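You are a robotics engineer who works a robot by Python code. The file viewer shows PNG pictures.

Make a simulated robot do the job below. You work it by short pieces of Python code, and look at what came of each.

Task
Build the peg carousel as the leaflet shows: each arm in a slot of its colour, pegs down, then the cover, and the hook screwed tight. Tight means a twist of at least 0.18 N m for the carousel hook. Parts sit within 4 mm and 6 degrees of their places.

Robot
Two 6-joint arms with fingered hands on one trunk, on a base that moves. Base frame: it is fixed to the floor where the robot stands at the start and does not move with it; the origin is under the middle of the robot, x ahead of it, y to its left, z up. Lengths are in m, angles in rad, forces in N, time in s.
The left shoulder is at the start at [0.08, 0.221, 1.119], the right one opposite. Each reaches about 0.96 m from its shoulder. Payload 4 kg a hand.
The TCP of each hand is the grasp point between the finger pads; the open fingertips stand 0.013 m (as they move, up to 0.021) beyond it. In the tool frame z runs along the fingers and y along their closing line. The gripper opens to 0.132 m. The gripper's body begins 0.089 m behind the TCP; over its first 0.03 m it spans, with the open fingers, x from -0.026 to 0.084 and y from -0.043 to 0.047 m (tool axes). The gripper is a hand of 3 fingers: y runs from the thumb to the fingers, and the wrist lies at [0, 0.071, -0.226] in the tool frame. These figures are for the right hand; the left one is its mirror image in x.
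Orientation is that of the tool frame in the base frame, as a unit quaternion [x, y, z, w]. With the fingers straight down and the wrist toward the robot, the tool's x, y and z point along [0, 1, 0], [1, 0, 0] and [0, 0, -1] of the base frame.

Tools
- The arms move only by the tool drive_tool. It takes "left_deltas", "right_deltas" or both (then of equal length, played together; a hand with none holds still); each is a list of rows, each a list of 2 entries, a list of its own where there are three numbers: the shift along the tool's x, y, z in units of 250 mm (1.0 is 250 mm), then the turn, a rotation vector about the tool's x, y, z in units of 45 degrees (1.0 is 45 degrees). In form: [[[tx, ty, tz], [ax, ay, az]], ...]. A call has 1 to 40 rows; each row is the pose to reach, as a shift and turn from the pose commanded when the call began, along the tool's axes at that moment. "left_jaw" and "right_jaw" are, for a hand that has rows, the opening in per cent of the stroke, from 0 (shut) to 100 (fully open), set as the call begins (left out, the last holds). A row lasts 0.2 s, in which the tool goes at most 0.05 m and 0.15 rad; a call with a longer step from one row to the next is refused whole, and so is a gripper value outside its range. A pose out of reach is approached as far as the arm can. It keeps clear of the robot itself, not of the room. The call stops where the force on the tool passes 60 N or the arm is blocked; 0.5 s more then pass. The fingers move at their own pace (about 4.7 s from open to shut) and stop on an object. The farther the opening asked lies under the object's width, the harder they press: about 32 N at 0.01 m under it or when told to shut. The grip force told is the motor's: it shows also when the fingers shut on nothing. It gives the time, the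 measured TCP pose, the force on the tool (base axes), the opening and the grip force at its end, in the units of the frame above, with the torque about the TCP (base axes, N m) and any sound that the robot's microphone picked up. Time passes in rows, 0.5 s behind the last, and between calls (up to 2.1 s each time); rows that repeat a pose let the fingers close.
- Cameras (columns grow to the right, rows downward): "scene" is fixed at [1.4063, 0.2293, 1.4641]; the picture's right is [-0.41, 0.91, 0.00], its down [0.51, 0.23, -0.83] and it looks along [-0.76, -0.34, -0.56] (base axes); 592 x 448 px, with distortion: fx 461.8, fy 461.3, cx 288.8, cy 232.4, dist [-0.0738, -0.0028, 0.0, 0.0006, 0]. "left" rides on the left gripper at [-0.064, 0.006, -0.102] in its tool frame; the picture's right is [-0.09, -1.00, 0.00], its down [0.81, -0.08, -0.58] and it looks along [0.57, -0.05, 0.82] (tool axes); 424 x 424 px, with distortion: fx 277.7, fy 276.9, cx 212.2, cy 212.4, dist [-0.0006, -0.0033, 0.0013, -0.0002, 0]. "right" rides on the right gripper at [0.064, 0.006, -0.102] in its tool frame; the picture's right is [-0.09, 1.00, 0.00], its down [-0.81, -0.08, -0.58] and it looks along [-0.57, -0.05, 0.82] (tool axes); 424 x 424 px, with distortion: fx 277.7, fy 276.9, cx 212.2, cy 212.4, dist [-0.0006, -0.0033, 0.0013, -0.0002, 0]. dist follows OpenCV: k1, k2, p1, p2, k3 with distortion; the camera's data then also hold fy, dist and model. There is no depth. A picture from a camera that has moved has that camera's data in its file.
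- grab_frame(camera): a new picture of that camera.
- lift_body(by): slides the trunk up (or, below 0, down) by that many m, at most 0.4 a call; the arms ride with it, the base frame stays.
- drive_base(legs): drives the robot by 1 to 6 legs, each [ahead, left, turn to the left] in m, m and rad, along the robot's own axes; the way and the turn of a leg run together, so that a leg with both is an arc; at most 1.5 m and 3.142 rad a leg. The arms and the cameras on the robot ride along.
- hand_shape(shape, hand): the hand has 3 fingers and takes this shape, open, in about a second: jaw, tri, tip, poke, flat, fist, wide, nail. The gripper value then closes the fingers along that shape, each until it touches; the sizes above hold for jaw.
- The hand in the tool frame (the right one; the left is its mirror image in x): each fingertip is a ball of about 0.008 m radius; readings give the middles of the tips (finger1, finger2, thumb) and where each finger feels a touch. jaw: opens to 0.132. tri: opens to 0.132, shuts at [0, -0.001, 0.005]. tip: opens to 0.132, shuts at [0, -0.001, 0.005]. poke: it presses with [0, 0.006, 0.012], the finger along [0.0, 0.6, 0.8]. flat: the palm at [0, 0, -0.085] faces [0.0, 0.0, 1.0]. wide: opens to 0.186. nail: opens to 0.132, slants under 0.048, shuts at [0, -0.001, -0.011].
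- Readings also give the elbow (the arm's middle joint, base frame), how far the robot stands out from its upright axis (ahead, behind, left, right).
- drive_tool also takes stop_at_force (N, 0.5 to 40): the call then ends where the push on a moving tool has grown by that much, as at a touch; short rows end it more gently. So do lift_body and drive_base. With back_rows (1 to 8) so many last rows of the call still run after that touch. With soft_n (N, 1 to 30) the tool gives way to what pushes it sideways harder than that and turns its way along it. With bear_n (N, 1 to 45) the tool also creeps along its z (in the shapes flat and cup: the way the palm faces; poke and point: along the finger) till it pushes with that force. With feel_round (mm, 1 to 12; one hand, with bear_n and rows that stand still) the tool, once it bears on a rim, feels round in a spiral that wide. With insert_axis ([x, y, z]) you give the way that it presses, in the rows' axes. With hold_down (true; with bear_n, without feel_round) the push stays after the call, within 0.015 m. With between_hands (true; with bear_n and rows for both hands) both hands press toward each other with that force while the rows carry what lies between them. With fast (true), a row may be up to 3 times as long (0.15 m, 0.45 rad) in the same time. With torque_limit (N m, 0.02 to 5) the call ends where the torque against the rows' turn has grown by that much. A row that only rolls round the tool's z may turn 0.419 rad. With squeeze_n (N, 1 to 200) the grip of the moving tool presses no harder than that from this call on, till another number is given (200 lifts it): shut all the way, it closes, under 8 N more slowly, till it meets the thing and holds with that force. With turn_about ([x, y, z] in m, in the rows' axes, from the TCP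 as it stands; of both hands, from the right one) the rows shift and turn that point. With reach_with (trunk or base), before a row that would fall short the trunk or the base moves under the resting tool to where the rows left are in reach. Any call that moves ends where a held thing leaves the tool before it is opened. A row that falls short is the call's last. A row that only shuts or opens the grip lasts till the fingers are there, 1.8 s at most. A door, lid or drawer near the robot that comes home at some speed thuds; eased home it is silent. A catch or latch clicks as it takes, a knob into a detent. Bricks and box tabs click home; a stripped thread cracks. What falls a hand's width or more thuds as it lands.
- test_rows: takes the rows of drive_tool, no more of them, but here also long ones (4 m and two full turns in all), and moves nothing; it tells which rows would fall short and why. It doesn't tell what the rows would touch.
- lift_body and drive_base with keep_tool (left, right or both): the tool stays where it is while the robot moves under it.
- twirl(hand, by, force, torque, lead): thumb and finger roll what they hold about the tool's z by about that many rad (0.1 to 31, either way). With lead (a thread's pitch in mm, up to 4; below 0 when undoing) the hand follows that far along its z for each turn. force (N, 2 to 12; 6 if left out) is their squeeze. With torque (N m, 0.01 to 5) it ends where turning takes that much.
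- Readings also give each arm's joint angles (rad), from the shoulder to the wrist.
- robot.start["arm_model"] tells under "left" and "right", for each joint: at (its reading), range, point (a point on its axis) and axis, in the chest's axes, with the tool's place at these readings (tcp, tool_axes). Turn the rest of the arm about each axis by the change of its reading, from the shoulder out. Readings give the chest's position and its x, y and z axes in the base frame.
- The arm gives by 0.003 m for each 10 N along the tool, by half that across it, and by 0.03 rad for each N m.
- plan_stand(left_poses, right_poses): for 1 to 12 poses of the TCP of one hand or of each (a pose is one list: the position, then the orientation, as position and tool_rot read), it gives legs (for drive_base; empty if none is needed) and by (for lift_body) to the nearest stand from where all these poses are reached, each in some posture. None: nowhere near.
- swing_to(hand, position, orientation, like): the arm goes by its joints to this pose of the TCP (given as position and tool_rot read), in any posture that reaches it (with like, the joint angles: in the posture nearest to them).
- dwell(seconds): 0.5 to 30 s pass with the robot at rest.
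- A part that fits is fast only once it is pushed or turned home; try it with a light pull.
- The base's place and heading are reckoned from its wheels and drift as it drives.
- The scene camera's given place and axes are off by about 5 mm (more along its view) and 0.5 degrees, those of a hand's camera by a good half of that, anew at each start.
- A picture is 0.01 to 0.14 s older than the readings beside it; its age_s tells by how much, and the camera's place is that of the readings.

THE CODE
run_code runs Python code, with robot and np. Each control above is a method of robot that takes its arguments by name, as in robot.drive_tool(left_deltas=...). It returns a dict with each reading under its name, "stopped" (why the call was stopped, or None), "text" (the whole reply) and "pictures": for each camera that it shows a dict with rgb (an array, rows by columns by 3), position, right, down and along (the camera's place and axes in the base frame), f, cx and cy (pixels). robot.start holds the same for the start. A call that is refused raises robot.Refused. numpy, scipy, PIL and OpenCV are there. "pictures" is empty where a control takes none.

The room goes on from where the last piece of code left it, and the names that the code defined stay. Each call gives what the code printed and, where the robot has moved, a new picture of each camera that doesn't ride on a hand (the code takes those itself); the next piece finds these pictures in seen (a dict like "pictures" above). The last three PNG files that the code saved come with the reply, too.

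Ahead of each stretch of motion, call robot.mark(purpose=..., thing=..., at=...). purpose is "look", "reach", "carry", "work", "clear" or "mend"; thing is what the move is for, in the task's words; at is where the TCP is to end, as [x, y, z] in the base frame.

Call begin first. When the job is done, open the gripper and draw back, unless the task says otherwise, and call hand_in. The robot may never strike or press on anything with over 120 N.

Request:
begin()

```text
The code runs in /workdir/runs/start0.
clock: 0.0
left_position: [0.7276, 0.2207, 0.5873]
left_tool_rot: [0.685, 0.685, 0.175, 0.174]
left_force: [-0.4, 0.3, -0.4]
left_torque: [0.03, -0.01, 0.03]
left_opening: 0.1318
left_grip_force: 0.1
left_shape: jaw
left_fingertips: [[-0.0117, 0.0747, 0.0052], [0.0121, 0.0738, 0.0049], [0.0004, -0.0746, 0.0043]]
left_joint angles: [0.0, 0.644, 0.0, 0.981, 0.0, -1.82, 0.0]
left_elbow: [0.3328, 0.2211, 0.8456]
right_position: [0.2729, -0.2034, 1.1599]
right_tool_rot: [0.707, 0.707, -0.001, 0.0]
right_force: [-0.1, -0.2, 0.3]
right_torque: [0.01, -0.01, -0.02]
right_opening: 0.1317
right_grip_force: 0.0
right_shape: jaw
right_fingertips: [[0.0122, 0.0742, 0.0049], [-0.0118, 0.0742, 0.0053], [0.0007, -0.0749, 0.0039]]
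right_joint angles: [-0.066, 1.319, 0.0, 2.267, -0.047, 2.002, 0.031]
right_elbow: [0.4512, -0.1966, 1.0621]
trunk travel left (down, up): [-0.371, 0.469]
robot x, y, heading: [-0.0028, -0.0002, 0.001]
stands out: [0.807, 0.29, 0.293, 0.297]
chest position: [0.0042, 0.0003, 1.119]
chest axes: [[1.0, 0.0, -0.0034], [0.0, 1.0, -0.0001], [0.0034, 0.0001, 1.0]]
at 0 s; pictures: scene
```

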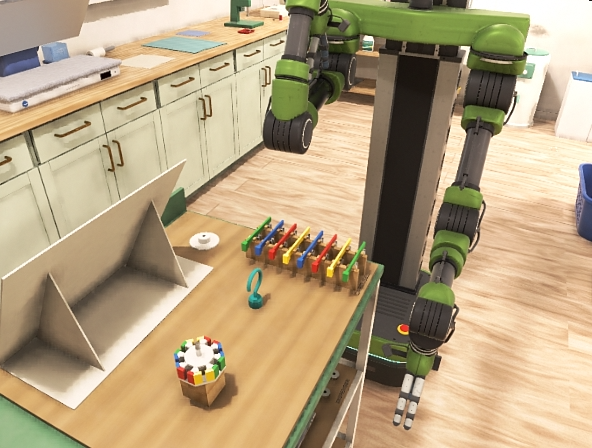

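```python
import numpy as np, cv2
from PIL import Image
print(robot.start.keys())
print(robot.start['arm_model'])
def save(p,name,scale=2):
    im=Image.fromarray(p['rgb']); im=im.resize((im.width*scale,im.height*scale),Image.LANCZOS); im.save(name)
for c in ['scene','left','right']:
    r=robot.grab_frame(camera=c)
    p=r['pictures'][c]
    print(c,{k:v for k,v in p.items() if k!='rgb'})
    save(p,c+'.png',2)
print(r['text'])
```

```text
dict_keys(['stopped', 'text', 'clock', 'left_position', 'left_tool_rot', 'left_force', 'left_torque', 'left_opening', 'left_grip_force', 'left_shape', 'left_fingertips', 'left_joint angles', 'left_elbow', 'right_position', 'right_tool_rot', 'right_force', 'right_torque', 'right_opening', 'right_grip_force', 'right_shape', 'right_fingertips', 'right_joint angles', 'right_elbow', 'trunk travel left (down, up)', 'robot x, y, heading', 'stands out', 'chest position', 'chest axes', 'pictures', 'arm_model'])
{'left': {'at': [0.0, 0.64438, 0.0, 0.98053, 0.0, -1.82073, -0.00017], 'range': [[-1.8675, 1.8675], [-1.15192, 2.16421], [0.0, 0.0], [0.03491, 2.56563], [-2.86234, 2.86234], [-2.00713, 2.00713], [-3.00197, 3.00197]], 'point': [[0.0759, 0.2207, 0.104], [0.0763, 0.2207, 0.0004], [0.1441, 0.2207, -0.0893], [0.3328, 0.2208, -0.2757], [0.4442, 0.2208, -0.3073], [0.6764, 0.2208, -0.294], [0.663, 0.2208, -0.3627]], 'axis': [[-0.0034, -0.0001, 1.0], [0.0, -1.0, -0.0001], [0.0, 0.0, 0.0], [0.0, -1.0, -0.0001], [-0.9984, 0.0, -0.0574], [0.0, -1.0, -0.0001], [0.1913, -0.0001, 0.9815]], 'slides': [False, False, False, False, False, False, False], 'tcp': [0.7238, 0.2208, -0.5256], 'tool_axes': [[0.0002, 1.0, 0.0001], [0.8749, -0.0002, 0.4843], [0.4843, 0.0, -0.8749]]}, 'right': {'at': [-0.06632, 1.31895, 0.0, 2.26718, -0.04677, 2.00172, 0.03142], 'range':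 [[-1.8675, 1.8675], [-1.15192, 2.16421], [0.0, 0.0], [0.03491, 2.56563], [-2.86234, 2.86234], [-2.00713, 2.00713], [-3.00197, 3.00197]], 'point': [[0.0759, -0.2209, 0.104], [0.0763, -0.2209, 0.0004], [0.1851, -0.2137, -0.0273], [0.4482, -0.1962, -0.055], [0.4351, -0.1971, 0.06], [0.3345, -0.2037, 0.2697], [0.2899, -0.2037, 0.2158]], 'axis': [[0.0034, 0.0001, -1.0], [0.0662, -0.9978, 0.0001], [0.0, 0.0, 0.0], [0.0662, -0.9978, 0.0001], [-0.4322, -0.0286, 0.9013], [0.0242, -0.9995, -0.0201], [-0.6385, 0.0, -0.7696]], 'slides': [False, False, False, False, False, False, False], 'tcp': [0.2651, -0.2037, 0.0437], 'tool_axes': [[0.0, 1.0, 0.0001], [1.0, 0.0, 0.0056], [0.0056, 0.0001, -1.0]]}}
scene {'position': array([1.4063, 0.2293, 1.4641]), 'right': array([-0.4084,  0.9128,  0.    ]), 'down': array([ 0.5066,  0.2267, -0.8318]), 'along': array([-0.7593, -0.3397, -0.5551]), 'f': 461.8, 'cx': 288.8, 'cy': 232.4, 'fy': 461.3, 'dist': array([-0.0738, -0.0028,  0.    ,  0.0006,  0.    ]), 'model': 'radial', 'age_s': 0.108}
left {'position': array([0.6839, 0.1578, 0.6798]), 'right': array([-0.8744, -0.0925, -0.4762]), 'down': array([-0.3421,  0.8135,  0.4703]), 'along': array([ 0.3439,  0.5742, -0.743 ]), 'f': 277.7, 'cx': 212.2, 'cy': 212.4, 'fy': 276.9, 'dist': array([-0.0006, -0.0033,  0.0013, -0.0002,  0.    ]), 'model': 'radial', 'age_s': 0.111}
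right {'position': array([ 0.2791, -0.1404,  1.2621]), 'right': array([ 9.956e-01, -9.340e-02, -7.000e-04]), 'down': array([-0.076 , -0.8145,  0.5752]), 'along': array([-0.0543, -0.5726, -0.818 ]), 'f': 277.7, 'cx': 212.2, 'cy': 212.4, 'fy': 276.9, 'dist': array([-0.0006, -0.0033,  0.0013, -0.0002,  0.    ]), 'model': 'radial', 'age_s': 0.102}
taken
at 0 s; pictures: scene.png, left.png, right.png
```

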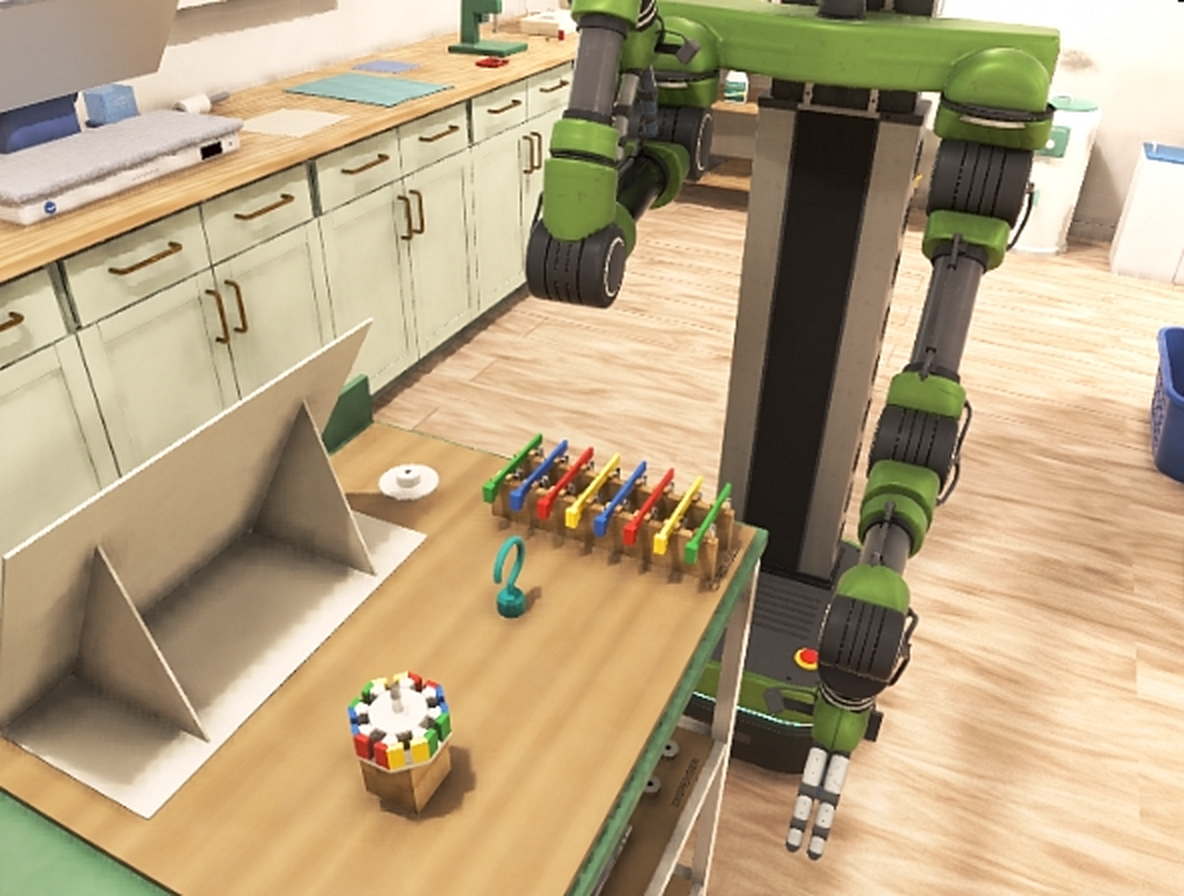

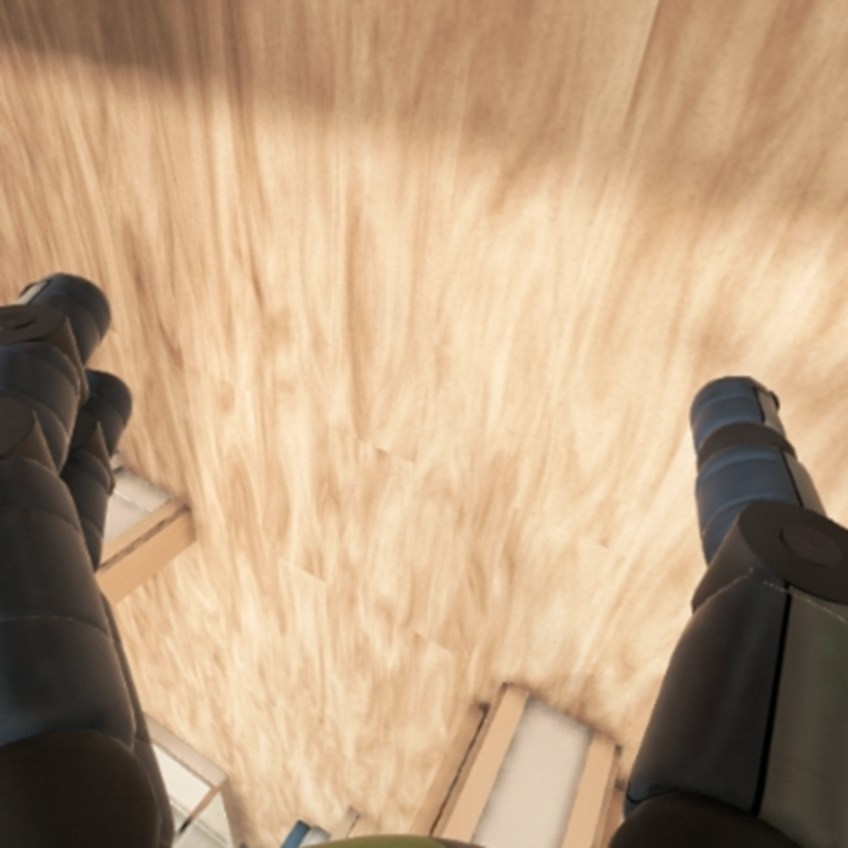

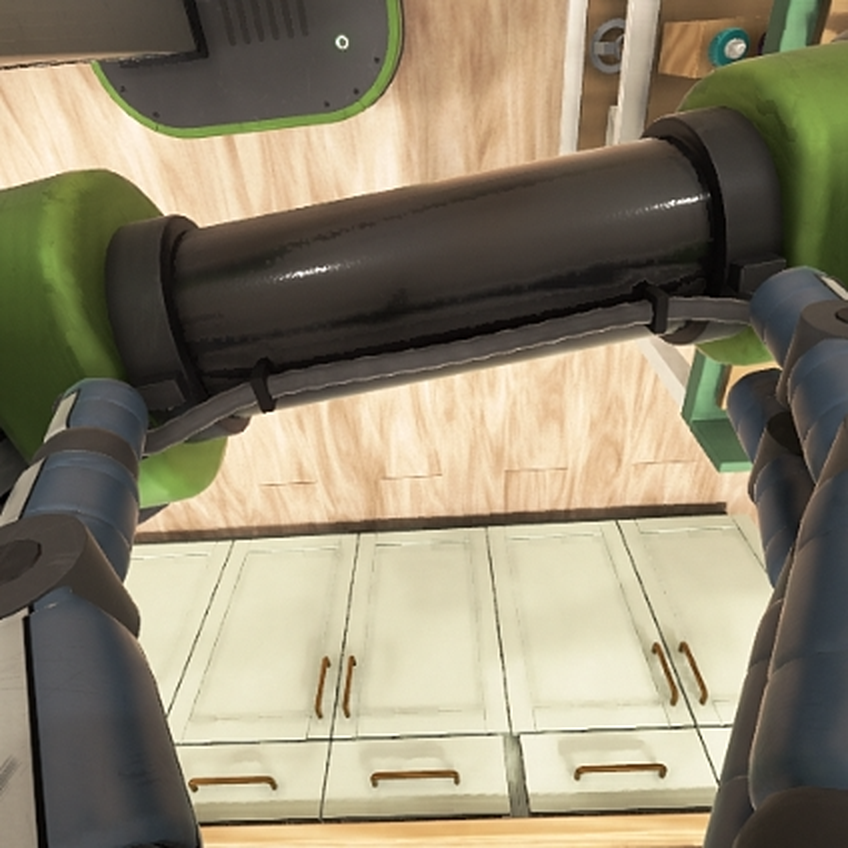

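```python
def avg(c,n=8):
    ps=[robot.grab_frame(camera=c)['pictures'][c] for _ in range(n)]
    p=dict(ps[-1]); p['rgb']=np.mean([q['rgb'].astype(float) for q in ps],0).round().astype(np.uint8); return p
S0=avg('scene',12)
def crop(p,x0,y0,x1,y1,name,s=None,grid=0):
    if s is None: s=max(1,int(1100/max(x1-x0,y1-y0)))
    im=cv2.resize(p['rgb'][y0:y1,x0:x1],None,fx=s,fy=s,interpolation=cv2.INTER_CUBIC)
    if grid:
        im=im.copy()
        for x in range((x0//grid+1)*grid,x1,grid):
            X=int((x-x0+.5)*s); cv2.line(im,(X,0),(X,8),(255,0,255),1); cv2.putText(im,str(x),(X-12,22),0,0.45,(255,0,255),1)
        for y in range((y0//grid+1)*grid,y1,grid):
            Y=int((y-y0+.5)*s); cv2.line(im,(0,Y),(8,Y),(255,0,255),1); cv2.putText(im,str(y),(10,Y+4),0,0.45,(255,0,255),1)
        for x in range((x0//grid+1)*grid,x1,grid):
            for y in range((y0//grid+1)*grid,y1,grid):
                cv2.circle(im,(int((x-x0+.5)*s),int((y-y0+.5)*s)),1,(255,0,255),-1)
    Image.fromarray(im).save(name)
crop(S0,230,205,390,315,'a.png',grid=10)
crop(S0,160,325,250,415,'b.png',grid=10)
crop(S0,170,215,280,315,'c.png',grid=10)
def ray(p,u,v):
    K=np.array([[p['f'],0,p['cx']],[0,p.get('fy',p['f']),p['cy']],[0,0,1]])
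    x,y=cv2.undistortPoints(np.array([[[u,v]]],float),K,np.array(p['dist'],float))[0,0]
    d=x*p['right']+y*p['down']+p['along']; return np.array(p['position']),d/np.linalg.norm(d)
def onz(p,u,v,z):
    o,d=ray(p,u,v); return o+d*(z-o[2])/d[2]
def proj(p,P):
    P=np.atleast_2d(P)-p['position']; c=np.stack([P@p['right'],P@p['down'],P@p['along']],1)
    K=np.array([[p['f'],0,p['cx']],[0,p.get('fy',p['f']),p['cy']],[0,0,1]])
    return cv2.projectPoints(c.astype(float),np.zeros(3),np.zeros(3),K,np.array(p['dist'],float))[0][:,0]
np.set_printoptions(precision=4,suppress=True,linewidth=150)
for z in [0.7,0.8,0.9]:
    print(z)
    for n,uv in dict(corner=(383,265),corner2=(186,211),edge=(285,447),hubfoot=(208,406),hook=(255,303),cover=(204,243),g1=(245,246),g2=(346,276),base1=(212,267),base2=(74,408)).items():
        print('  ',n,onz(S0,*uv,z))
```

```text
0.7
   corner [0.4022 0.059  0.7   ]
   corner2 [ 0.3829 -0.591   0.7   ]
   edge [0.9905 0.0358 0.7   ]
   hubfoot [ 0.974  -0.1344  0.7   ]
   hook [ 0.677 -0.187  0.7  ]
   cover [ 0.5116 -0.4394  0.7   ]
   g1 [ 0.4762 -0.3239  0.7   ]
   g2 [ 0.4877 -0.0178  0.7   ]
   base1 [ 0.5984 -0.3582  0.7   ]
   base2 [ 1.09   -0.3676  0.7   ]
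0.8
   corner [0.5336 0.0813 0.8   ]
   corner2 [ 0.5168 -0.4836  0.8   ]
   edge [1.045  0.0611 0.8   ]
   hubfoot [ 1.0305 -0.0868  0.8   ]
   hook [ 0.7724 -0.1325  0.8   ]
   cover [ 0.6287 -0.3519  0.8   ]
   g1 [ 0.5979 -0.2515  0.8   ]
   g2 [0.6079 0.0145 0.8   ]
   base1 [ 0.7041 -0.2813  0.8   ]
   base2 [ 1.1314 -0.2895  0.8   ]
0.9
   corner [0.665  0.1036 0.9   ]
   corner2 [ 0.6508 -0.3763  0.9   ]
   edge [1.0994 0.0865 0.9   ]
   hubfoot [ 1.0871 -0.0392  0.9   ]
   hook [ 0.8679 -0.078   0.9   ]
   cover [ 0.7458 -0.2644  0.9   ]
   g1 [ 0.7196 -0.1791  0.9   ]
   g2 [0.7281 0.0469 0.9   ]
   base1 [ 0.8098 -0.2044  0.9   ]
   base2 [ 1.1728 -0.2113  0.9   ]
at 0 s; pictures: a.png, b.png, c.png
```

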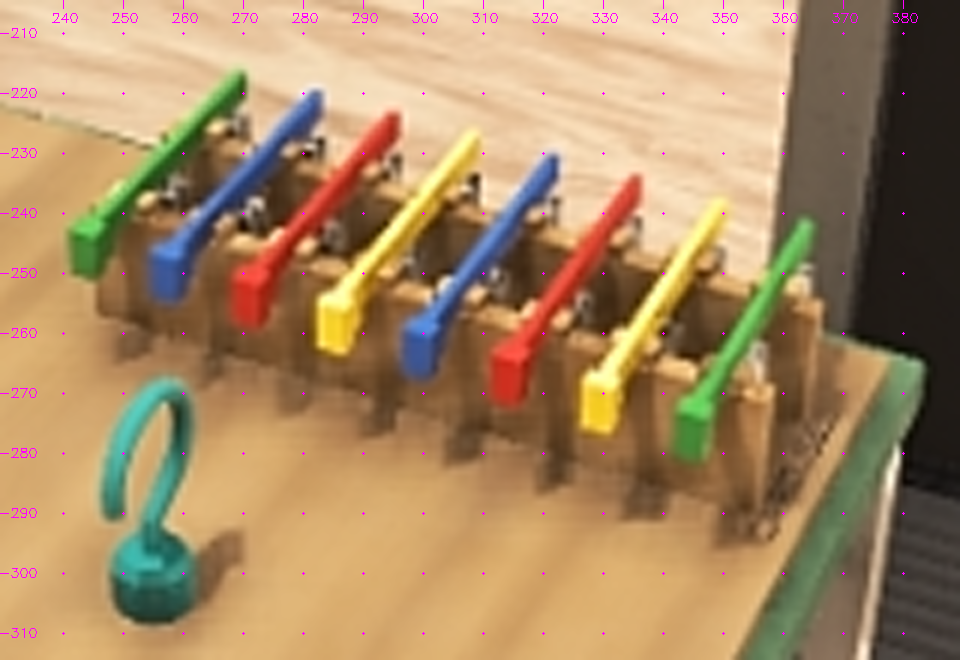

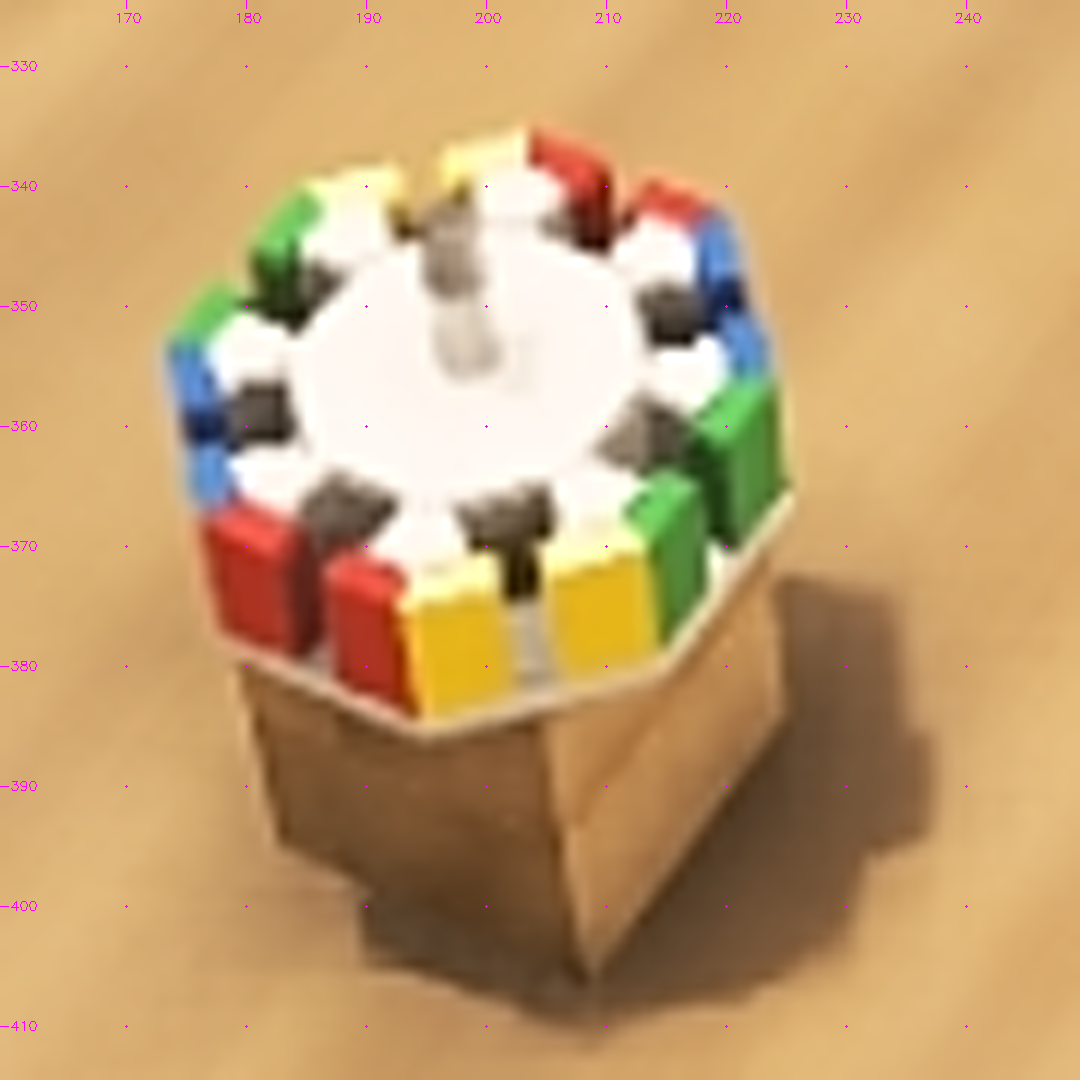

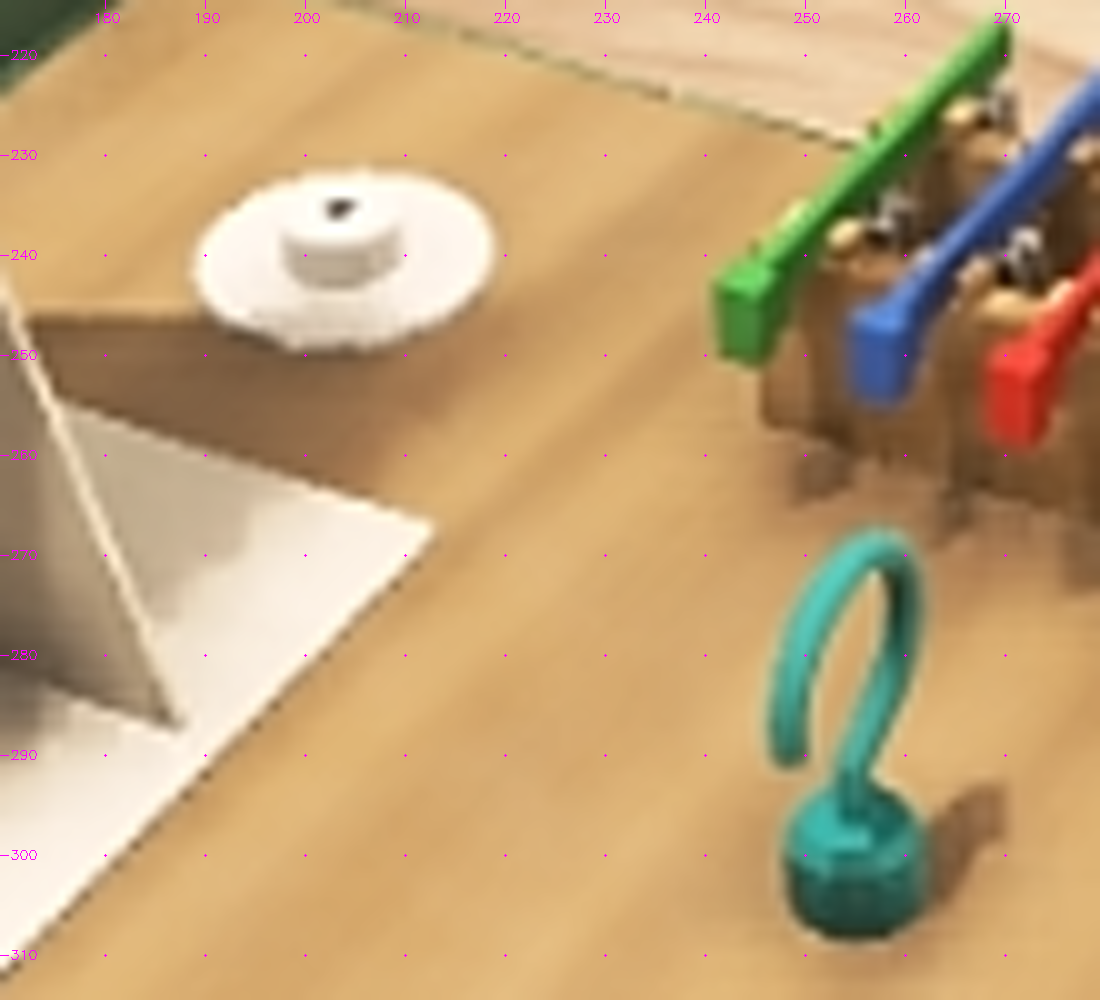

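```python
R0=avg('right',6)
crop(R0,270,0,424,260,'a.png',grid=20)
crop(S0,0,140,230,448,'b.png',s=4,grid=20)
crop(S0,270,250,460,448,'c.png',grid=20)
```

```text
at 0 s; pictures: a.png, b.png, c.png
```

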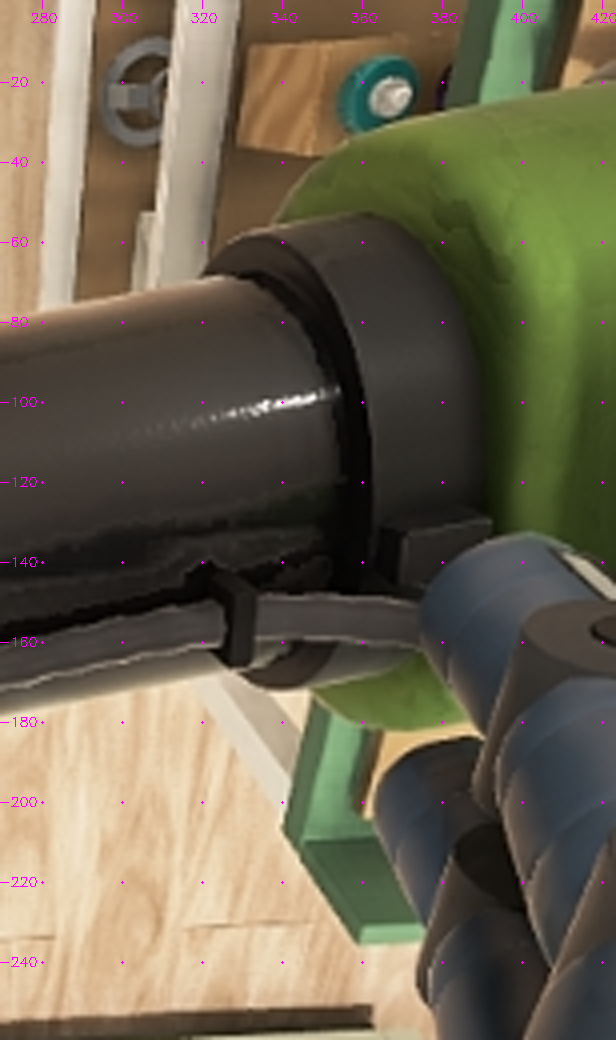

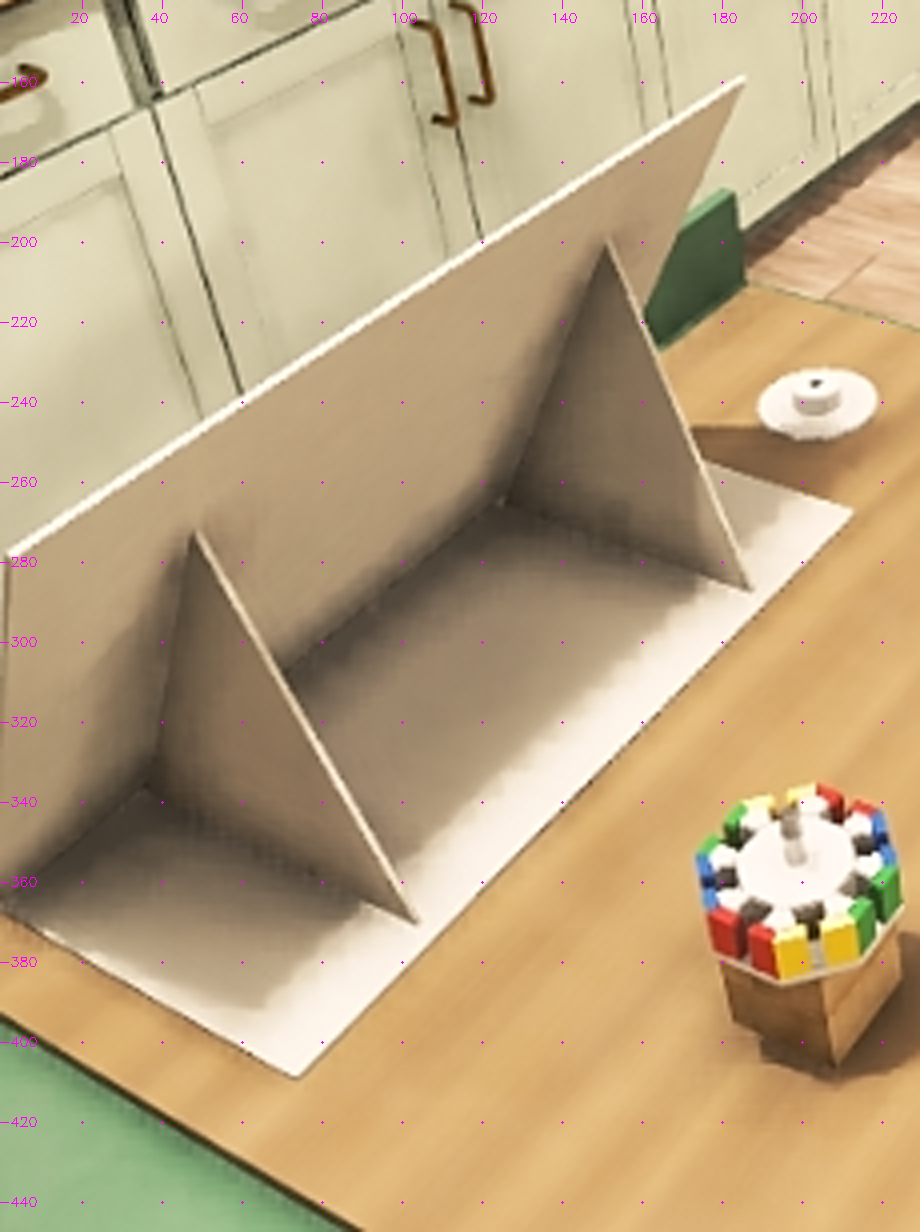

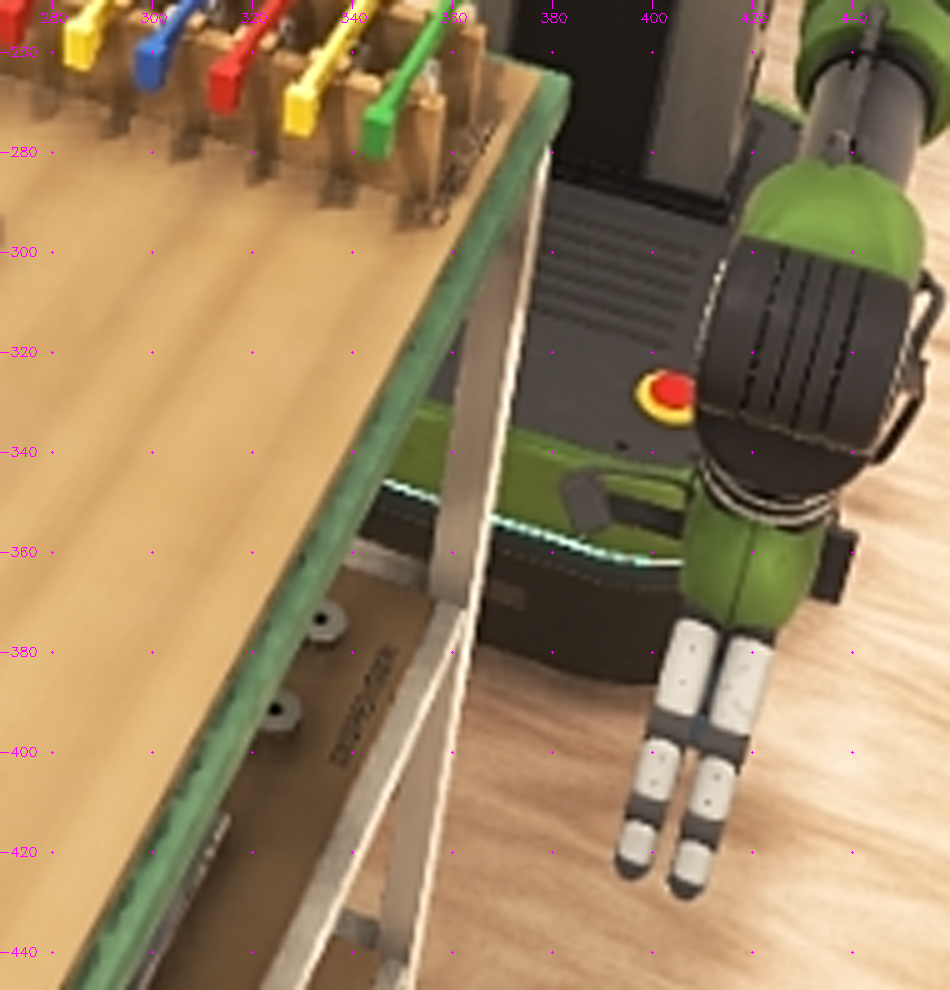

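```python
def tri(obs):
    A=np.zeros((3,3));b=np.zeros(3);rs=[]
    for p,u,v in obs:
        o,d=ray(p,u,v);M=np.eye(3)-np.outer(d,d);A+=M;b+=M@o;rs.append((o,M))
    X=np.linalg.solve(A,b);return X,[round(float(np.linalg.norm(M@(X-o))),4) for o,M in rs]
print(tri([(S0,183,188),(R0,360,231)]))
print(tri([(S0,186,210),(R0,344.5,209)]))
zt=tri([(S0,186,210),(R0,344.5,209)])[0][2]
for n,uv in dict(corner=(383,265),edge=(288,447),hubfoot=(208.5,406),hubfoot2=(183,395),hubfoot3=(224.5,384),hook=(255,303),cover=(204,241),base1=(212.5,267),base2=(74,408.5),sup1=(187,287),sup1b=(126,265),sup2=(103,370),sup2b=(38,337)).items():
    print('  ',n,onz(S0,*uv,zt))
def onx(p,u,v,x):
    o,d=ray(p,u,v); return o+d*(x-o[0])/d[0]
print(onx(S0,185,159,onz(S0,212.5,267,zt)[0]),onx(S0,2,278,onz(S0,74,408.5,zt)[0]))
print('cabinet foot',onz(S0,190,203,0),onz(S0,260,150,0))
from scipy.spatial.transform import Rotation as Rot, Slerp
AM=robot.start['arm_model']
def fk(h,q,pts=False):
    m=AM[h];R=np.eye(3);t=np.zeros(3);P=[];Ax=[]
    for i in range(7):
        a=np.array(m['axis'][i]);p=np.array(m['point'][i])
        P.append(R@p+t);Ax.append(R@a)
        if i==2: continue
        Ri=Rot.from_rotvec(a/np.linalg.norm(a)*(q[i]-m['at'][i])).as_matrix()
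        t=R@(p-Ri@p)+t;R=R@Ri
    T=R@np.array(m['tcp'])+t;RR=R@np.array(m['tool_axes']).T
    return (T,RR,np.array(P),np.array(Ax)) if pts else (T,RR)
def ik(h,T,R,q0,it=60,clip=True):
    q=np.array(q0,float);rg=np.array(AM[h]['range']);idx=[0,1,3,4,5,6]
    for k in range(it):
        t,r,P,A=fk(h,q,True)
        e=np.r_[T-t,0.3*Rot.from_matrix(R@r.T).as_rotvec()]
        if np.linalg.norm(e)<1e-4:break
        J=np.array([np.r_[np.cross(A[i],t-P[i]),0.3*A[i]] for i in idx]).T
        dq=J.T@np.linalg.solve(J@J.T+1e-5*np.eye(6),e)
        dq*=min(1,0.3/np.abs(dq).max())
        q[idx]+=dq
        if clip:q=np.clip(q,rg[:,0],rg[:,1])
    return q,np.linalg.norm(e)
print(fk('right',robot.start['right_joint angles'],True))
```

```text
(array([ 0.516 , -0.4819,  0.8713]), [0.0019, 0.0019])
(array([ 0.5154, -0.4822,  0.8011]), [0.0024, 0.0024])
   corner [0.5351 0.0815 0.8011]
   edge [1.0437 0.0656 0.8011]
   hubfoot [ 1.0308 -0.0855  0.8011]
   hubfoot2 [ 1.0304 -0.1369  0.8011]
   hubfoot3 [ 0.9806 -0.0841  0.8011]
   hook [ 0.7735 -0.1319  0.8011]
   cover [ 0.6225 -0.3557  0.8011]
   base1 [ 0.7048 -0.2794  0.8011]
   base2 [ 1.1326 -0.2879  0.8011]
   sup1 [ 0.7894 -0.2927  0.8011]
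   sup1b [ 0.7831 -0.4706  0.8011]
   sup2 [ 1.0475 -0.3002  0.8011]
   sup2b [ 1.041  -0.4761  0.8011]
[ 0.7048 -0.3169  1.0684] [ 1.1326 -0.3256  1.0706]
cabinet foot [-0.6474 -1.3761  0.    ] [-1.5661 -1.3476  0.    ]
(array([ 0.2652, -0.2037,  0.0437]), array([[ 0.0002,  1.    ,  0.0057],
       [ 1.    , -0.0002,  0.0005],
       [ 0.0005,  0.0057, -1.    ]]), array([[ 0.0759, -0.2209,  0.104 ],
       [ 0.0763, -0.2209,  0.0004],
       [ 0.1851, -0.2137, -0.0273],
       [ 0.4482, -0.1963, -0.055 ],
       [ 0.4351, -0.1972,  0.06  ],
       [ 0.3346, -0.2038,  0.2697],
       [ 0.29  , -0.2038,  0.2158]]), array([[ 0.0034,  0.0001, -1.    ],
       [ 0.0659, -0.9978,  0.0001],
       [ 0.    ,  0.    ,  0.    ],
       [ 0.0659, -0.9978,  0.0001],
       [-0.4321, -0.0285,  0.9014],
       [ 0.0237, -0.9995, -0.0202],
       [-0.6384,  0.0004, -0.7697]]))
at 0 s; pictures: none, as the robot has not moved
```

```python
def onvert(p,u,v,xy):
    o,d=ray(p,u,v); s=np.dot(np.array(xy[:2])-o[:2],d[:2])/np.dot(d[:2],d[:2]); return o+d*s
hub=np.array([1.0055,-0.1105])
print('stud base',onvert(S0,198.5,354,hub),'stud top',onvert(S0,197,342.5,hub))
zh=onvert(S0,198.5,354,hub)[2]
slots=dict(y1=(202.6,371.5),g1=(216.5,363),b1=(219.5,349.5),r1=(211,339.5),y2=(194.5,338.7),g2=(180.5,347),b2=(176.3,359.8),r2=(185.7,370))
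P={k:onz(S0,*v,zh) for k,v in slots.items()}; c=np.mean(list(P.values()),0);print(c)
for k,p in P.items(): print(k,p,np.degrees(np.arctan2(p[1]-c[1],p[0]-c[0])),np.linalg.norm(p-c))
f=onz(S0,357,289.5,zt);print('comb foot',f,'top',onvert(S0,358,270,f))
f=onz(S0,365,274,zt);print('comb foot',f,'top',onvert(S0,366.3,255,f))
print('hook top',onvert(S0,257,268,onz(S0,255,303,zt)),onvert(S0,254.7,297.5,onz(S0,255,303,zt)))
heads=[(244.5,242),(257.5,246),(271.3,250),(285.3,254.3),(299.7,258.5),(314.5,263),(329.7,267.7),(345.3,272.3)]
tails=[(269,216.5),(281.7,219.7),(294.6,223.3),(307.8,226.8),(321,230.5),(335,234),(349,238),(363.5,241.7)]
for z in [0.855,0.865]:
  for h,t in zip(heads,tails): print(onz(S0,*h,z),onz(S0,*t,z))
```

```text
stud base [ 1.0049 -0.1097  0.8914] stud top [ 1.0044 -0.1092  0.918 ]
[ 1.0059 -0.1093  0.8914]
y1 [ 1.0322 -0.0844  0.8914] 43.46667256368293 0.03618002309742288
g1 [ 1.0087 -0.0736  0.8914] 85.6407556558056 0.03581568136219491
b1 [ 0.9825 -0.0838  0.8914] 132.67562700647832 0.034648403074024024
r1 [ 0.9694 -0.1081  0.8914] 178.14407498845387 0.03652352186607967
y2 [ 0.9794 -0.1342  0.8914] -136.77490399143187 0.036389800348820035
g2 [ 1.0046 -0.1449  0.8914] -92.16766764660316 0.03564116655284517
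b2 [ 1.03   -0.1353  0.8914] -47.30229681092966 0.03543029952624463
r2 [ 1.0408 -0.11    0.8914] -1.1194425915016715 0.03485428587718477
comb foot [0.644  0.0516 0.8011] top [0.6446 0.0493 0.8551]
comb foot [0.5847 0.0523 0.8011] top [0.5852 0.0503 0.8548]
hook top [ 0.7696 -0.125   0.8943] [ 0.7735 -0.1319  0.8166]
[ 0.6513 -0.2204  0.855 ] [ 0.5278 -0.2181  0.855 ]
[ 0.6532 -0.1857  0.855 ] [ 0.5285 -0.1827  0.855 ]
[ 0.6543 -0.1502  0.855 ] [ 0.5307 -0.1469  0.855 ]
[ 0.6563 -0.1147  0.855 ] [ 0.532  -0.1115  0.855 ]
[ 0.6575 -0.0795  0.855 ] [ 0.5342 -0.0765  0.855 ]
[ 0.6594 -0.044   0.855 ] [ 0.5347 -0.0409  0.855 ]
[ 0.6615 -0.0083  0.855 ] [ 0.5372 -0.0054  0.855 ]
[0.6629 0.0271 0.855 ] [0.538  0.0299 0.855 ]
[ 0.6637 -0.213   0.865 ] [ 0.5422 -0.2107  0.865 ]
[ 0.6656 -0.1789  0.865 ] [ 0.5429 -0.1759  0.865 ]
[ 0.6667 -0.144   0.865 ] [ 0.545  -0.1407  0.865 ]
[ 0.6686 -0.1091  0.865 ] [ 0.5464 -0.1059  0.865 ]
[ 0.6698 -0.0745  0.865 ] [ 0.5485 -0.0715  0.865 ]
[ 0.6716 -0.0395  0.865 ] [ 0.549  -0.0365  0.865 ]
[ 0.6737 -0.0044  0.865 ] [ 0.5515 -0.0016  0.865 ]
[0.6751 0.0304 0.865 ] [0.5523 0.0332 0.865 ]
at 0 s; pictures: none, as the robot has not moved
```

```python
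def Rdown(phi):
    a=np.radians(phi);y=np.array([np.cos(a),np.sin(a),0]);z=np.array([0,0,-1.]);return np.stack([np.cross(y,z),y,z],1)
m=AM['left'];pt=np.array(m['point'])
L1=np.linalg.norm(pt[3]-pt[1]);L2=np.linalg.norm(pt[5]-pt[3])
off=np.arctan2(0.0574,0.9984)-np.arctan2(*(pt[5]-pt[3])[[2,0]])
up0=np.arctan2(*(pt[3]-pt[1])[[2,0]])-m['at'][1]
el0=np.arctan2(*(pt[5]-pt[3])[[2,0]])-np.arctan2(*(pt[3]-pt[1])[[2,0]])-m['at'][3]
print(L1,L2,off,up0,el0)
def wrap(a): return (a+np.pi)%(2*np.pi)-np.pi
def aik(S,hd,T,R):
    # analytic ik of the right arm (start branch); S shoulder in base frame
    W=T+R@np.array([0,0.071,-0.226]);d=W-S;az=np.arctan2(d[1],d[0]);r=np.hypot(d[0],d[1]);D=np.linalg.norm(d)
    if D>=L1+L2: return None
    p=np.arctan2(d[2],r);a1=np.arccos((L1**2+D*D-L2**2)/(2*L1*D));a2=np.arccos((L2**2+D*D-L1**2)/(2*L2*D))
    q1=-wrap(az-hd);q2=p-a1-up0;q4=a1+a2-el0;fp=p+a2+off
    er=np.array([np.cos(az),np.sin(az),0]);a=er*np.cos(fp)+np.array([0,0,np.sin(fp)]);n=np.array([np.sin(az),-np.cos(az),0])
    f=R@np.array([0,-0.6428,0.766]);q6=np.arccos(np.clip(a@f,-1,1));n6=np.cross(f,a);n6/=np.linalg.norm(n6)
    q5=np.arctan2(np.cross(n,n6)@(-a),n@n6)
    x=-R[:,0];q7=np.arctan2(np.cross(n6,x)@f,n6@x)
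    return np.array([q1,q2,0,q4,q5,q6,q7])
print(aik(np.array([0.0805,-0.2206,1.119]),0,np.array(robot.start['right_position']),Rot.from_quat(robot.start['right_tool_rot']).as_matrix()),robot.start['right_joint angles'])
for q in [[0.2,0.5,0,1.0,0.3,-1.7,0.4],[0.2,0.5,0,1.0,0.3,1.7,0.4]]:
    T,R=fk('right',q);print(q,T,R[:,2],aik(np.array(AM['right']['point'][1]),0,T,R))
```

```text
0.37686001379822714 0.3440869802826024 0.11063810045568961 -1.4665621648852887 -0.21155716636745348
[-0.0663  1.3067  0.      2.2607 -3.0955  2.0135 -3.1096] [-0.066, 1.319, 0.0, 2.267, -0.047, 2.002, 0.031]
[0.2, 0.5, 0, 1.0, 0.3, -1.7, 0.4] [ 0.6634 -0.3054 -0.6013] [ 0.4218 -0.0766 -0.9035] [ 0.1998  0.5     0.      1.0018 -0.3011  1.7016  0.4007]
[0.2, 0.5, 0, 1.0, 0.3, 1.7, 0.4] [ 0.5029 -0.4037 -0.1776] [-0.7202 -0.3046  0.6234] [ 0.1992  0.5004  0.      0.9983  2.8407  1.7016 -2.742 ]
at 0 s; pictures: none, as the robot has not moved
```

```python
def AIK(S,hd,T,R):
    q=aik(S,hd,np.array(T,float),R)
    if q is None:return None
    q[4]*=-1;q[5]*=-1;return q
RG=np.array(AM['right']['range']);IDX=[0,1,3,4,5,6]
def marg(q):
    if q is None:return -1
    m=np.minimum(q-RG[:,0],RG[:,1]-q);m[3]=(q[3]-0.2116-0.15)*0.5
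    return m[IDX].min()
poses=[]
for y in [-0.212,0.031]:
    for z in [0.862,0.92]: poses.append(((0.62,y,z),Rdown(-91.5)))
for D in [-135,-90,-45,0,45,90,135,180]:
    a=np.radians(178+D)
    for z in [0.888,0.925]: poses.append(((1.006+0.075*np.cos(a),-0.11+0.075*np.sin(a),z),Rdown(-92+D)))
res=[]
for sx in np.arange(0.6,0.96,0.04):
  for sy in np.arange(0.12,0.36,0.03):
    for sz in [1.47,1.5,1.53,1.56,1.585]:
      for hd in [-10,-20,-30,-45]:
        S=np.array([sx,sy,sz]);ms=[marg(AIK(S,np.radians(hd),T,R)) for T,R in poses]
        res.append((min(ms),sx,sy,sz,hd,int(np.argmin(ms))))
res.sort(reverse=True)
for r in res[:25]:print(np.round(r,3))
```

```text
[ -0.102   0.76    0.21    1.585 -10.     11.   ]
[ -0.102   0.76    0.21    1.585 -20.     11.   ]
[ -0.102   0.76    0.21    1.585 -30.     11.   ]
[ -0.102   0.76    0.21    1.585 -45.     11.   ]
[ -0.107   0.72    0.18    1.585 -10.     13.   ]
[ -0.107   0.72    0.18    1.585 -20.     13.   ]
[ -0.107   0.72    0.18    1.585 -30.     13.   ]
[ -0.107   0.72    0.18    1.585 -45.     13.   ]
[ -0.122   0.68    0.18    1.585 -10.      3.   ]
[ -0.122   0.68    0.18    1.585 -20.      3.   ]
[ -0.122   0.68    0.18    1.585 -30.      3.   ]
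[ -0.122   0.68    0.18    1.585 -45.      3.   ]
[ -0.123   0.72    0.21    1.585 -10.      3.   ]
[ -0.123   0.72    0.21    1.585 -20.      3.   ]
[ -0.123   0.72    0.21    1.585 -30.      3.   ]
[ -0.123   0.72    0.21    1.585 -45.      3.   ]
[ -0.126   0.76    0.18    1.585 -10.     13.   ]
[ -0.126   0.76    0.18    1.585 -20.     13.   ]
[ -0.126   0.76    0.18    1.585 -30.     13.   ]
[ -0.126   0.76    0.18    1.585 -45.     13.   ]
[ -0.141   0.72    0.15    1.585 -10.     13.   ]
[ -0.141   0.72    0.15    1.585 -20.     13.   ]
[ -0.141   0.72    0.15    1.585 -30.     13.   ]
[ -0.141   0.72    0.15    1.585 -45.     13.   ]
[ -0.143   0.8     0.18    1.585 -20.     11.   ]
at 0 s; pictures: none, as the robot has not moved
```

```python
def tilt(R,b): return R@Rot.from_rotvec([np.radians(b),0,0]).as_matrix()
print('wrist offset with tilt -5',tilt(Rdown(0),-5)@np.array([0,0.071,-0.226]))
def vmarg(S,hd,T,R):
    W=np.array(T)+R@np.array([0,0.071,-0.226]);d=W-S;az=np.arctan2(d[...,1],d[...,0]);r=np.hypot(d[...,0],d[...,1]);D=np.linalg.norm(d,axis=-1)
    ok=D<L1+L2-0.005;D=np.minimum(D,L1+L2-1e-4)
    p=np.arctan2(d[...,2],r);a2=np.arccos((L2**2+D*D-L1**2)/(2*L2*D));fp=p+a2+off
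    a=np.stack([np.cos(az)*np.cos(fp),np.sin(az)*np.cos(fp),np.sin(fp)],-1)
    f=R@np.array([0,-0.6428,0.766]);q6=np.arccos(a@f);n6=np.cross(f,a);x=-R[:,0];q7=np.arctan2(np.cross(n6,x)@f,n6@x)
    m=np.minimum(np.minimum(2.007-q6,3.0-abs(q7)),1.8675-abs(wrap(az-hd)))
    return np.where(ok,m,-1)
X,Y,Z=np.meshgrid(np.arange(0.55,1.1,0.01),np.arange(0.16,0.42,0.01),np.arange(1.4,1.586,0.005),indexing='ij');SS=np.stack([X,Y,Z],-1)
def study(hd,rg=0.07):
    G=[]
    for y in [-0.212,0.031]: G.append([((0.625,y,z),Rdown(-91.5)) for z in [0.864,0.87]])
    for D in [-135,-90,-45,0,45,90,135,180]:
        a=np.radians(178+D);G.append([((1.006+rg*np.cos(a),-0.11+rg*np.sin(a),z),Rdown(-92+D)) for z in [0.886,0.912]])
    M=np.array([np.min([vmarg(SS,np.radians(hd),T,R) for T,R in g],0) for g in G])
    A=M.max(-1).min(0);B=M.min(0)
    for i in np.argsort(-A.ravel())[:6]:
        i=np.unravel_index(i,A.shape);print('var',SS[i][0][:2],M[:,i[0],i[1]].max(-1).round(3),Z[0,0][M[:,i[0],i[1]].argmax(-1)])
    for i in np.argsort(-B.ravel())[:6]:
        i=np.unravel_index(i,B.shape);print('fix',SS[i],M[:,i[0],i[1],i[2]].round(3))
for hd in [0,-20,-60]:print(hd);study(hd)
```

```text
wrist offset with tilt -5 [0.051  0.     0.2313]
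0
var [0.6  0.16] [0.03  0.024 0.457 0.523 0.59  0.136 0.027 0.063 0.412 0.873] [1.585 1.585 1.585 1.585 1.585 1.585 1.57  1.52  1.535 1.585]
var [0.61 0.16] [0.028 0.021 0.442 0.537 0.576 0.121 0.048 0.098 0.443 0.862] [1.585 1.585 1.585 1.585 1.585 1.585 1.58  1.535 1.55  1.585]
var [0.62 0.16] [0.027 0.019 0.426 0.552 0.563 0.105 0.046 0.114 0.458 0.852] [1.585 1.585 1.585 1.585 1.585 1.585 1.585 1.545 1.56  1.585]
var [0.63 0.16] [0.027 0.018 0.411 0.568 0.549 0.091 0.024 0.132 0.475 0.844] [1.585 1.585 1.585 1.585 1.585 1.585 1.585 1.555 1.57  1.585]
var [0.6  0.17] [0.044 0.015 0.433 0.551 0.582 0.139 0.028 0.071 0.418 0.893] [1.585 1.585 1.585 1.585 1.585 1.585 1.565 1.515 1.53  1.585]
var [0.58 0.16] [0.035 0.033 0.489 0.499 0.618 0.17  0.015 0.04  0.372 0.889] [1.585 1.585 1.585 1.585 1.585 1.585 1.555 1.5   1.51  1.58 ]
fix [0.7   0.2   1.585] [ 0.118 -0.013  0.171  0.797  0.411  0.005 -0.012  0.231  0.525  0.889]
fix [0.69  0.19  1.585] [ 0.09   0.01   0.221  0.754  0.434  0.014 -0.018  0.22   0.512  0.873]
fix [0.68  0.18  1.585] [ 0.066  0.014  0.27   0.71   0.458  0.025 -0.023  0.21   0.5    0.858]
fix [0.67  0.17  1.585] [ 0.047  0.018  0.318  0.666  0.482  0.037 -0.026  0.202  0.49   0.843]
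fix [0.71  0.22  1.575] [ 0.126 -0.029  0.084  0.84   0.358 -0.029 -0.024  0.23   0.53   0.895]
fix [0.7   0.19  1.585] [ 0.095 -0.026  0.201  0.776  0.419  0.002 -0.03   0.205  0.505  0.873]
-20
var [0.6  0.16] [0.03  0.024 0.457 0.523 0.59  0.136 0.027 0.063 0.412 0.873] [1.585 1.585 1.585 1.585 1.585 1.585 1.57  1.52  1.535 1.585]
var [0.61 0.16] [0.028 0.021 0.442 0.537 0.576 0.121 0.048 0.098 0.443 0.862] [1.585 1.585 1.585 1.585 1.585 1.585 1.58  1.535 1.55  1.585]
var [0.62 0.16] [0.027 0.019 0.426 0.552 0.563 0.105 0.046 0.114 0.458 0.852] [1.585 1.585 1.585 1.585 1.585 1.585 1.585 1.545 1.56  1.585]
var [0.63 0.16] [0.027 0.018 0.411 0.568 0.549 0.091 0.024 0.132 0.475 0.844] [1.585 1.585 1.585 1.585 1.585 1.585 1.585 1.555 1.57  1.585]
var [0.6  0.17] [0.044 0.015 0.433 0.551 0.582 0.139 0.028 0.071 0.418 0.893] [1.585 1.585 1.585 1.585 1.585 1.585 1.565 1.515 1.53  1.585]
var [0.58 0.16] [0.035 0.033 0.489 0.499 0.618 0.17  0.015 0.04  0.372 0.889] [1.585 1.585 1.585 1.585 1.585 1.585 1.555 1.5   1.51  1.58 ]
fix [0.71  0.21  1.585] [ 0.153  0.006  0.119  0.839  0.388 -0.004 -0.005  0.243  0.539  0.905]
fix [0.72  0.22  1.585] [ 0.2    0.006  0.066  0.88   0.366 -0.011  0.004  0.257  0.555  0.922]
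fix [0.7   0.2   1.585] [ 0.118  0.008  0.171  0.797  0.411  0.005 -0.012  0.231  0.525  0.889]
fix [0.72  0.21  1.585] [ 0.161  0.013  0.096  0.861  0.372 -0.016 -0.016  0.23   0.534  0.906]
fix [0.69  0.19  1.585] [ 0.09   0.01   0.221  0.754  0.434  0.014 -0.018  0.22   0.512  0.873]
fix [0.73  0.22  1.585] [ 0.212  0.013  0.042  0.902  0.35  -0.022 -0.006  0.245  0.55   0.924]
-60
var [0.6  0.16] [0.03  0.024 0.457 0.523 0.59  0.136 0.027 0.063 0.412 0.873] [1.585 1.585 1.585 1.585 1.585 1.585 1.57  1.52  1.535 1.585]
var [0.61 0.16] [0.028 0.021 0.442 0.537 0.576 0.121 0.048 0.098 0.443 0.862] [1.585 1.585 1.585 1.585 1.585 1.585 1.58  1.535 1.55  1.585]
var [0.62 0.16] [0.027 0.019 0.426 0.552 0.563 0.105 0.046 0.114 0.458 0.852] [1.585 1.585 1.585 1.585 1.585 1.585 1.585 1.545 1.56  1.585]
var [0.63 0.16] [0.027 0.018 0.411 0.568 0.549 0.091 0.024 0.132 0.475 0.844] [1.585 1.585 1.585 1.585 1.585 1.585 1.585 1.555 1.57  1.585]
var [0.6  0.17] [0.044 0.015 0.433 0.551 0.582 0.139 0.028 0.071 0.418 0.893] [1.585 1.585 1.585 1.585 1.585 1.585 1.565 1.515 1.53  1.585]
var [0.58 0.16] [0.035 0.033 0.489 0.499 0.618 0.17  0.015 0.04  0.372 0.889] [1.585 1.585 1.585 1.585 1.585 1.585 1.555 1.5   1.51  1.58 ]
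fix [0.71  0.21  1.585] [ 0.153  0.006  0.119  0.839  0.388 -0.004 -0.005  0.243  0.539  0.905]
fix [0.72  0.22  1.585] [ 0.2    0.006  0.066  0.88   0.366 -0.011  0.004  0.257  0.555  0.922]
fix [0.7   0.2   1.585] [ 0.118  0.008  0.171  0.797  0.411  0.005 -0.012  0.231  0.525  0.889]
fix [0.72  0.21  1.585] [ 0.161  0.013  0.096  0.861  0.372 -0.016 -0.016  0.23   0.534  0.906]
fix [0.69  0.19  1.585] [ 0.09   0.01   0.221  0.754  0.434  0.014 -0.018  0.22   0.512  0.873]
fix [0.73  0.22  1.585] [ 0.212  0.013  0.042  0.902  0.35  -0.022 -0.006  0.245  0.55   0.924]
at 0 s; pictures: none, as the robot has not moved
```

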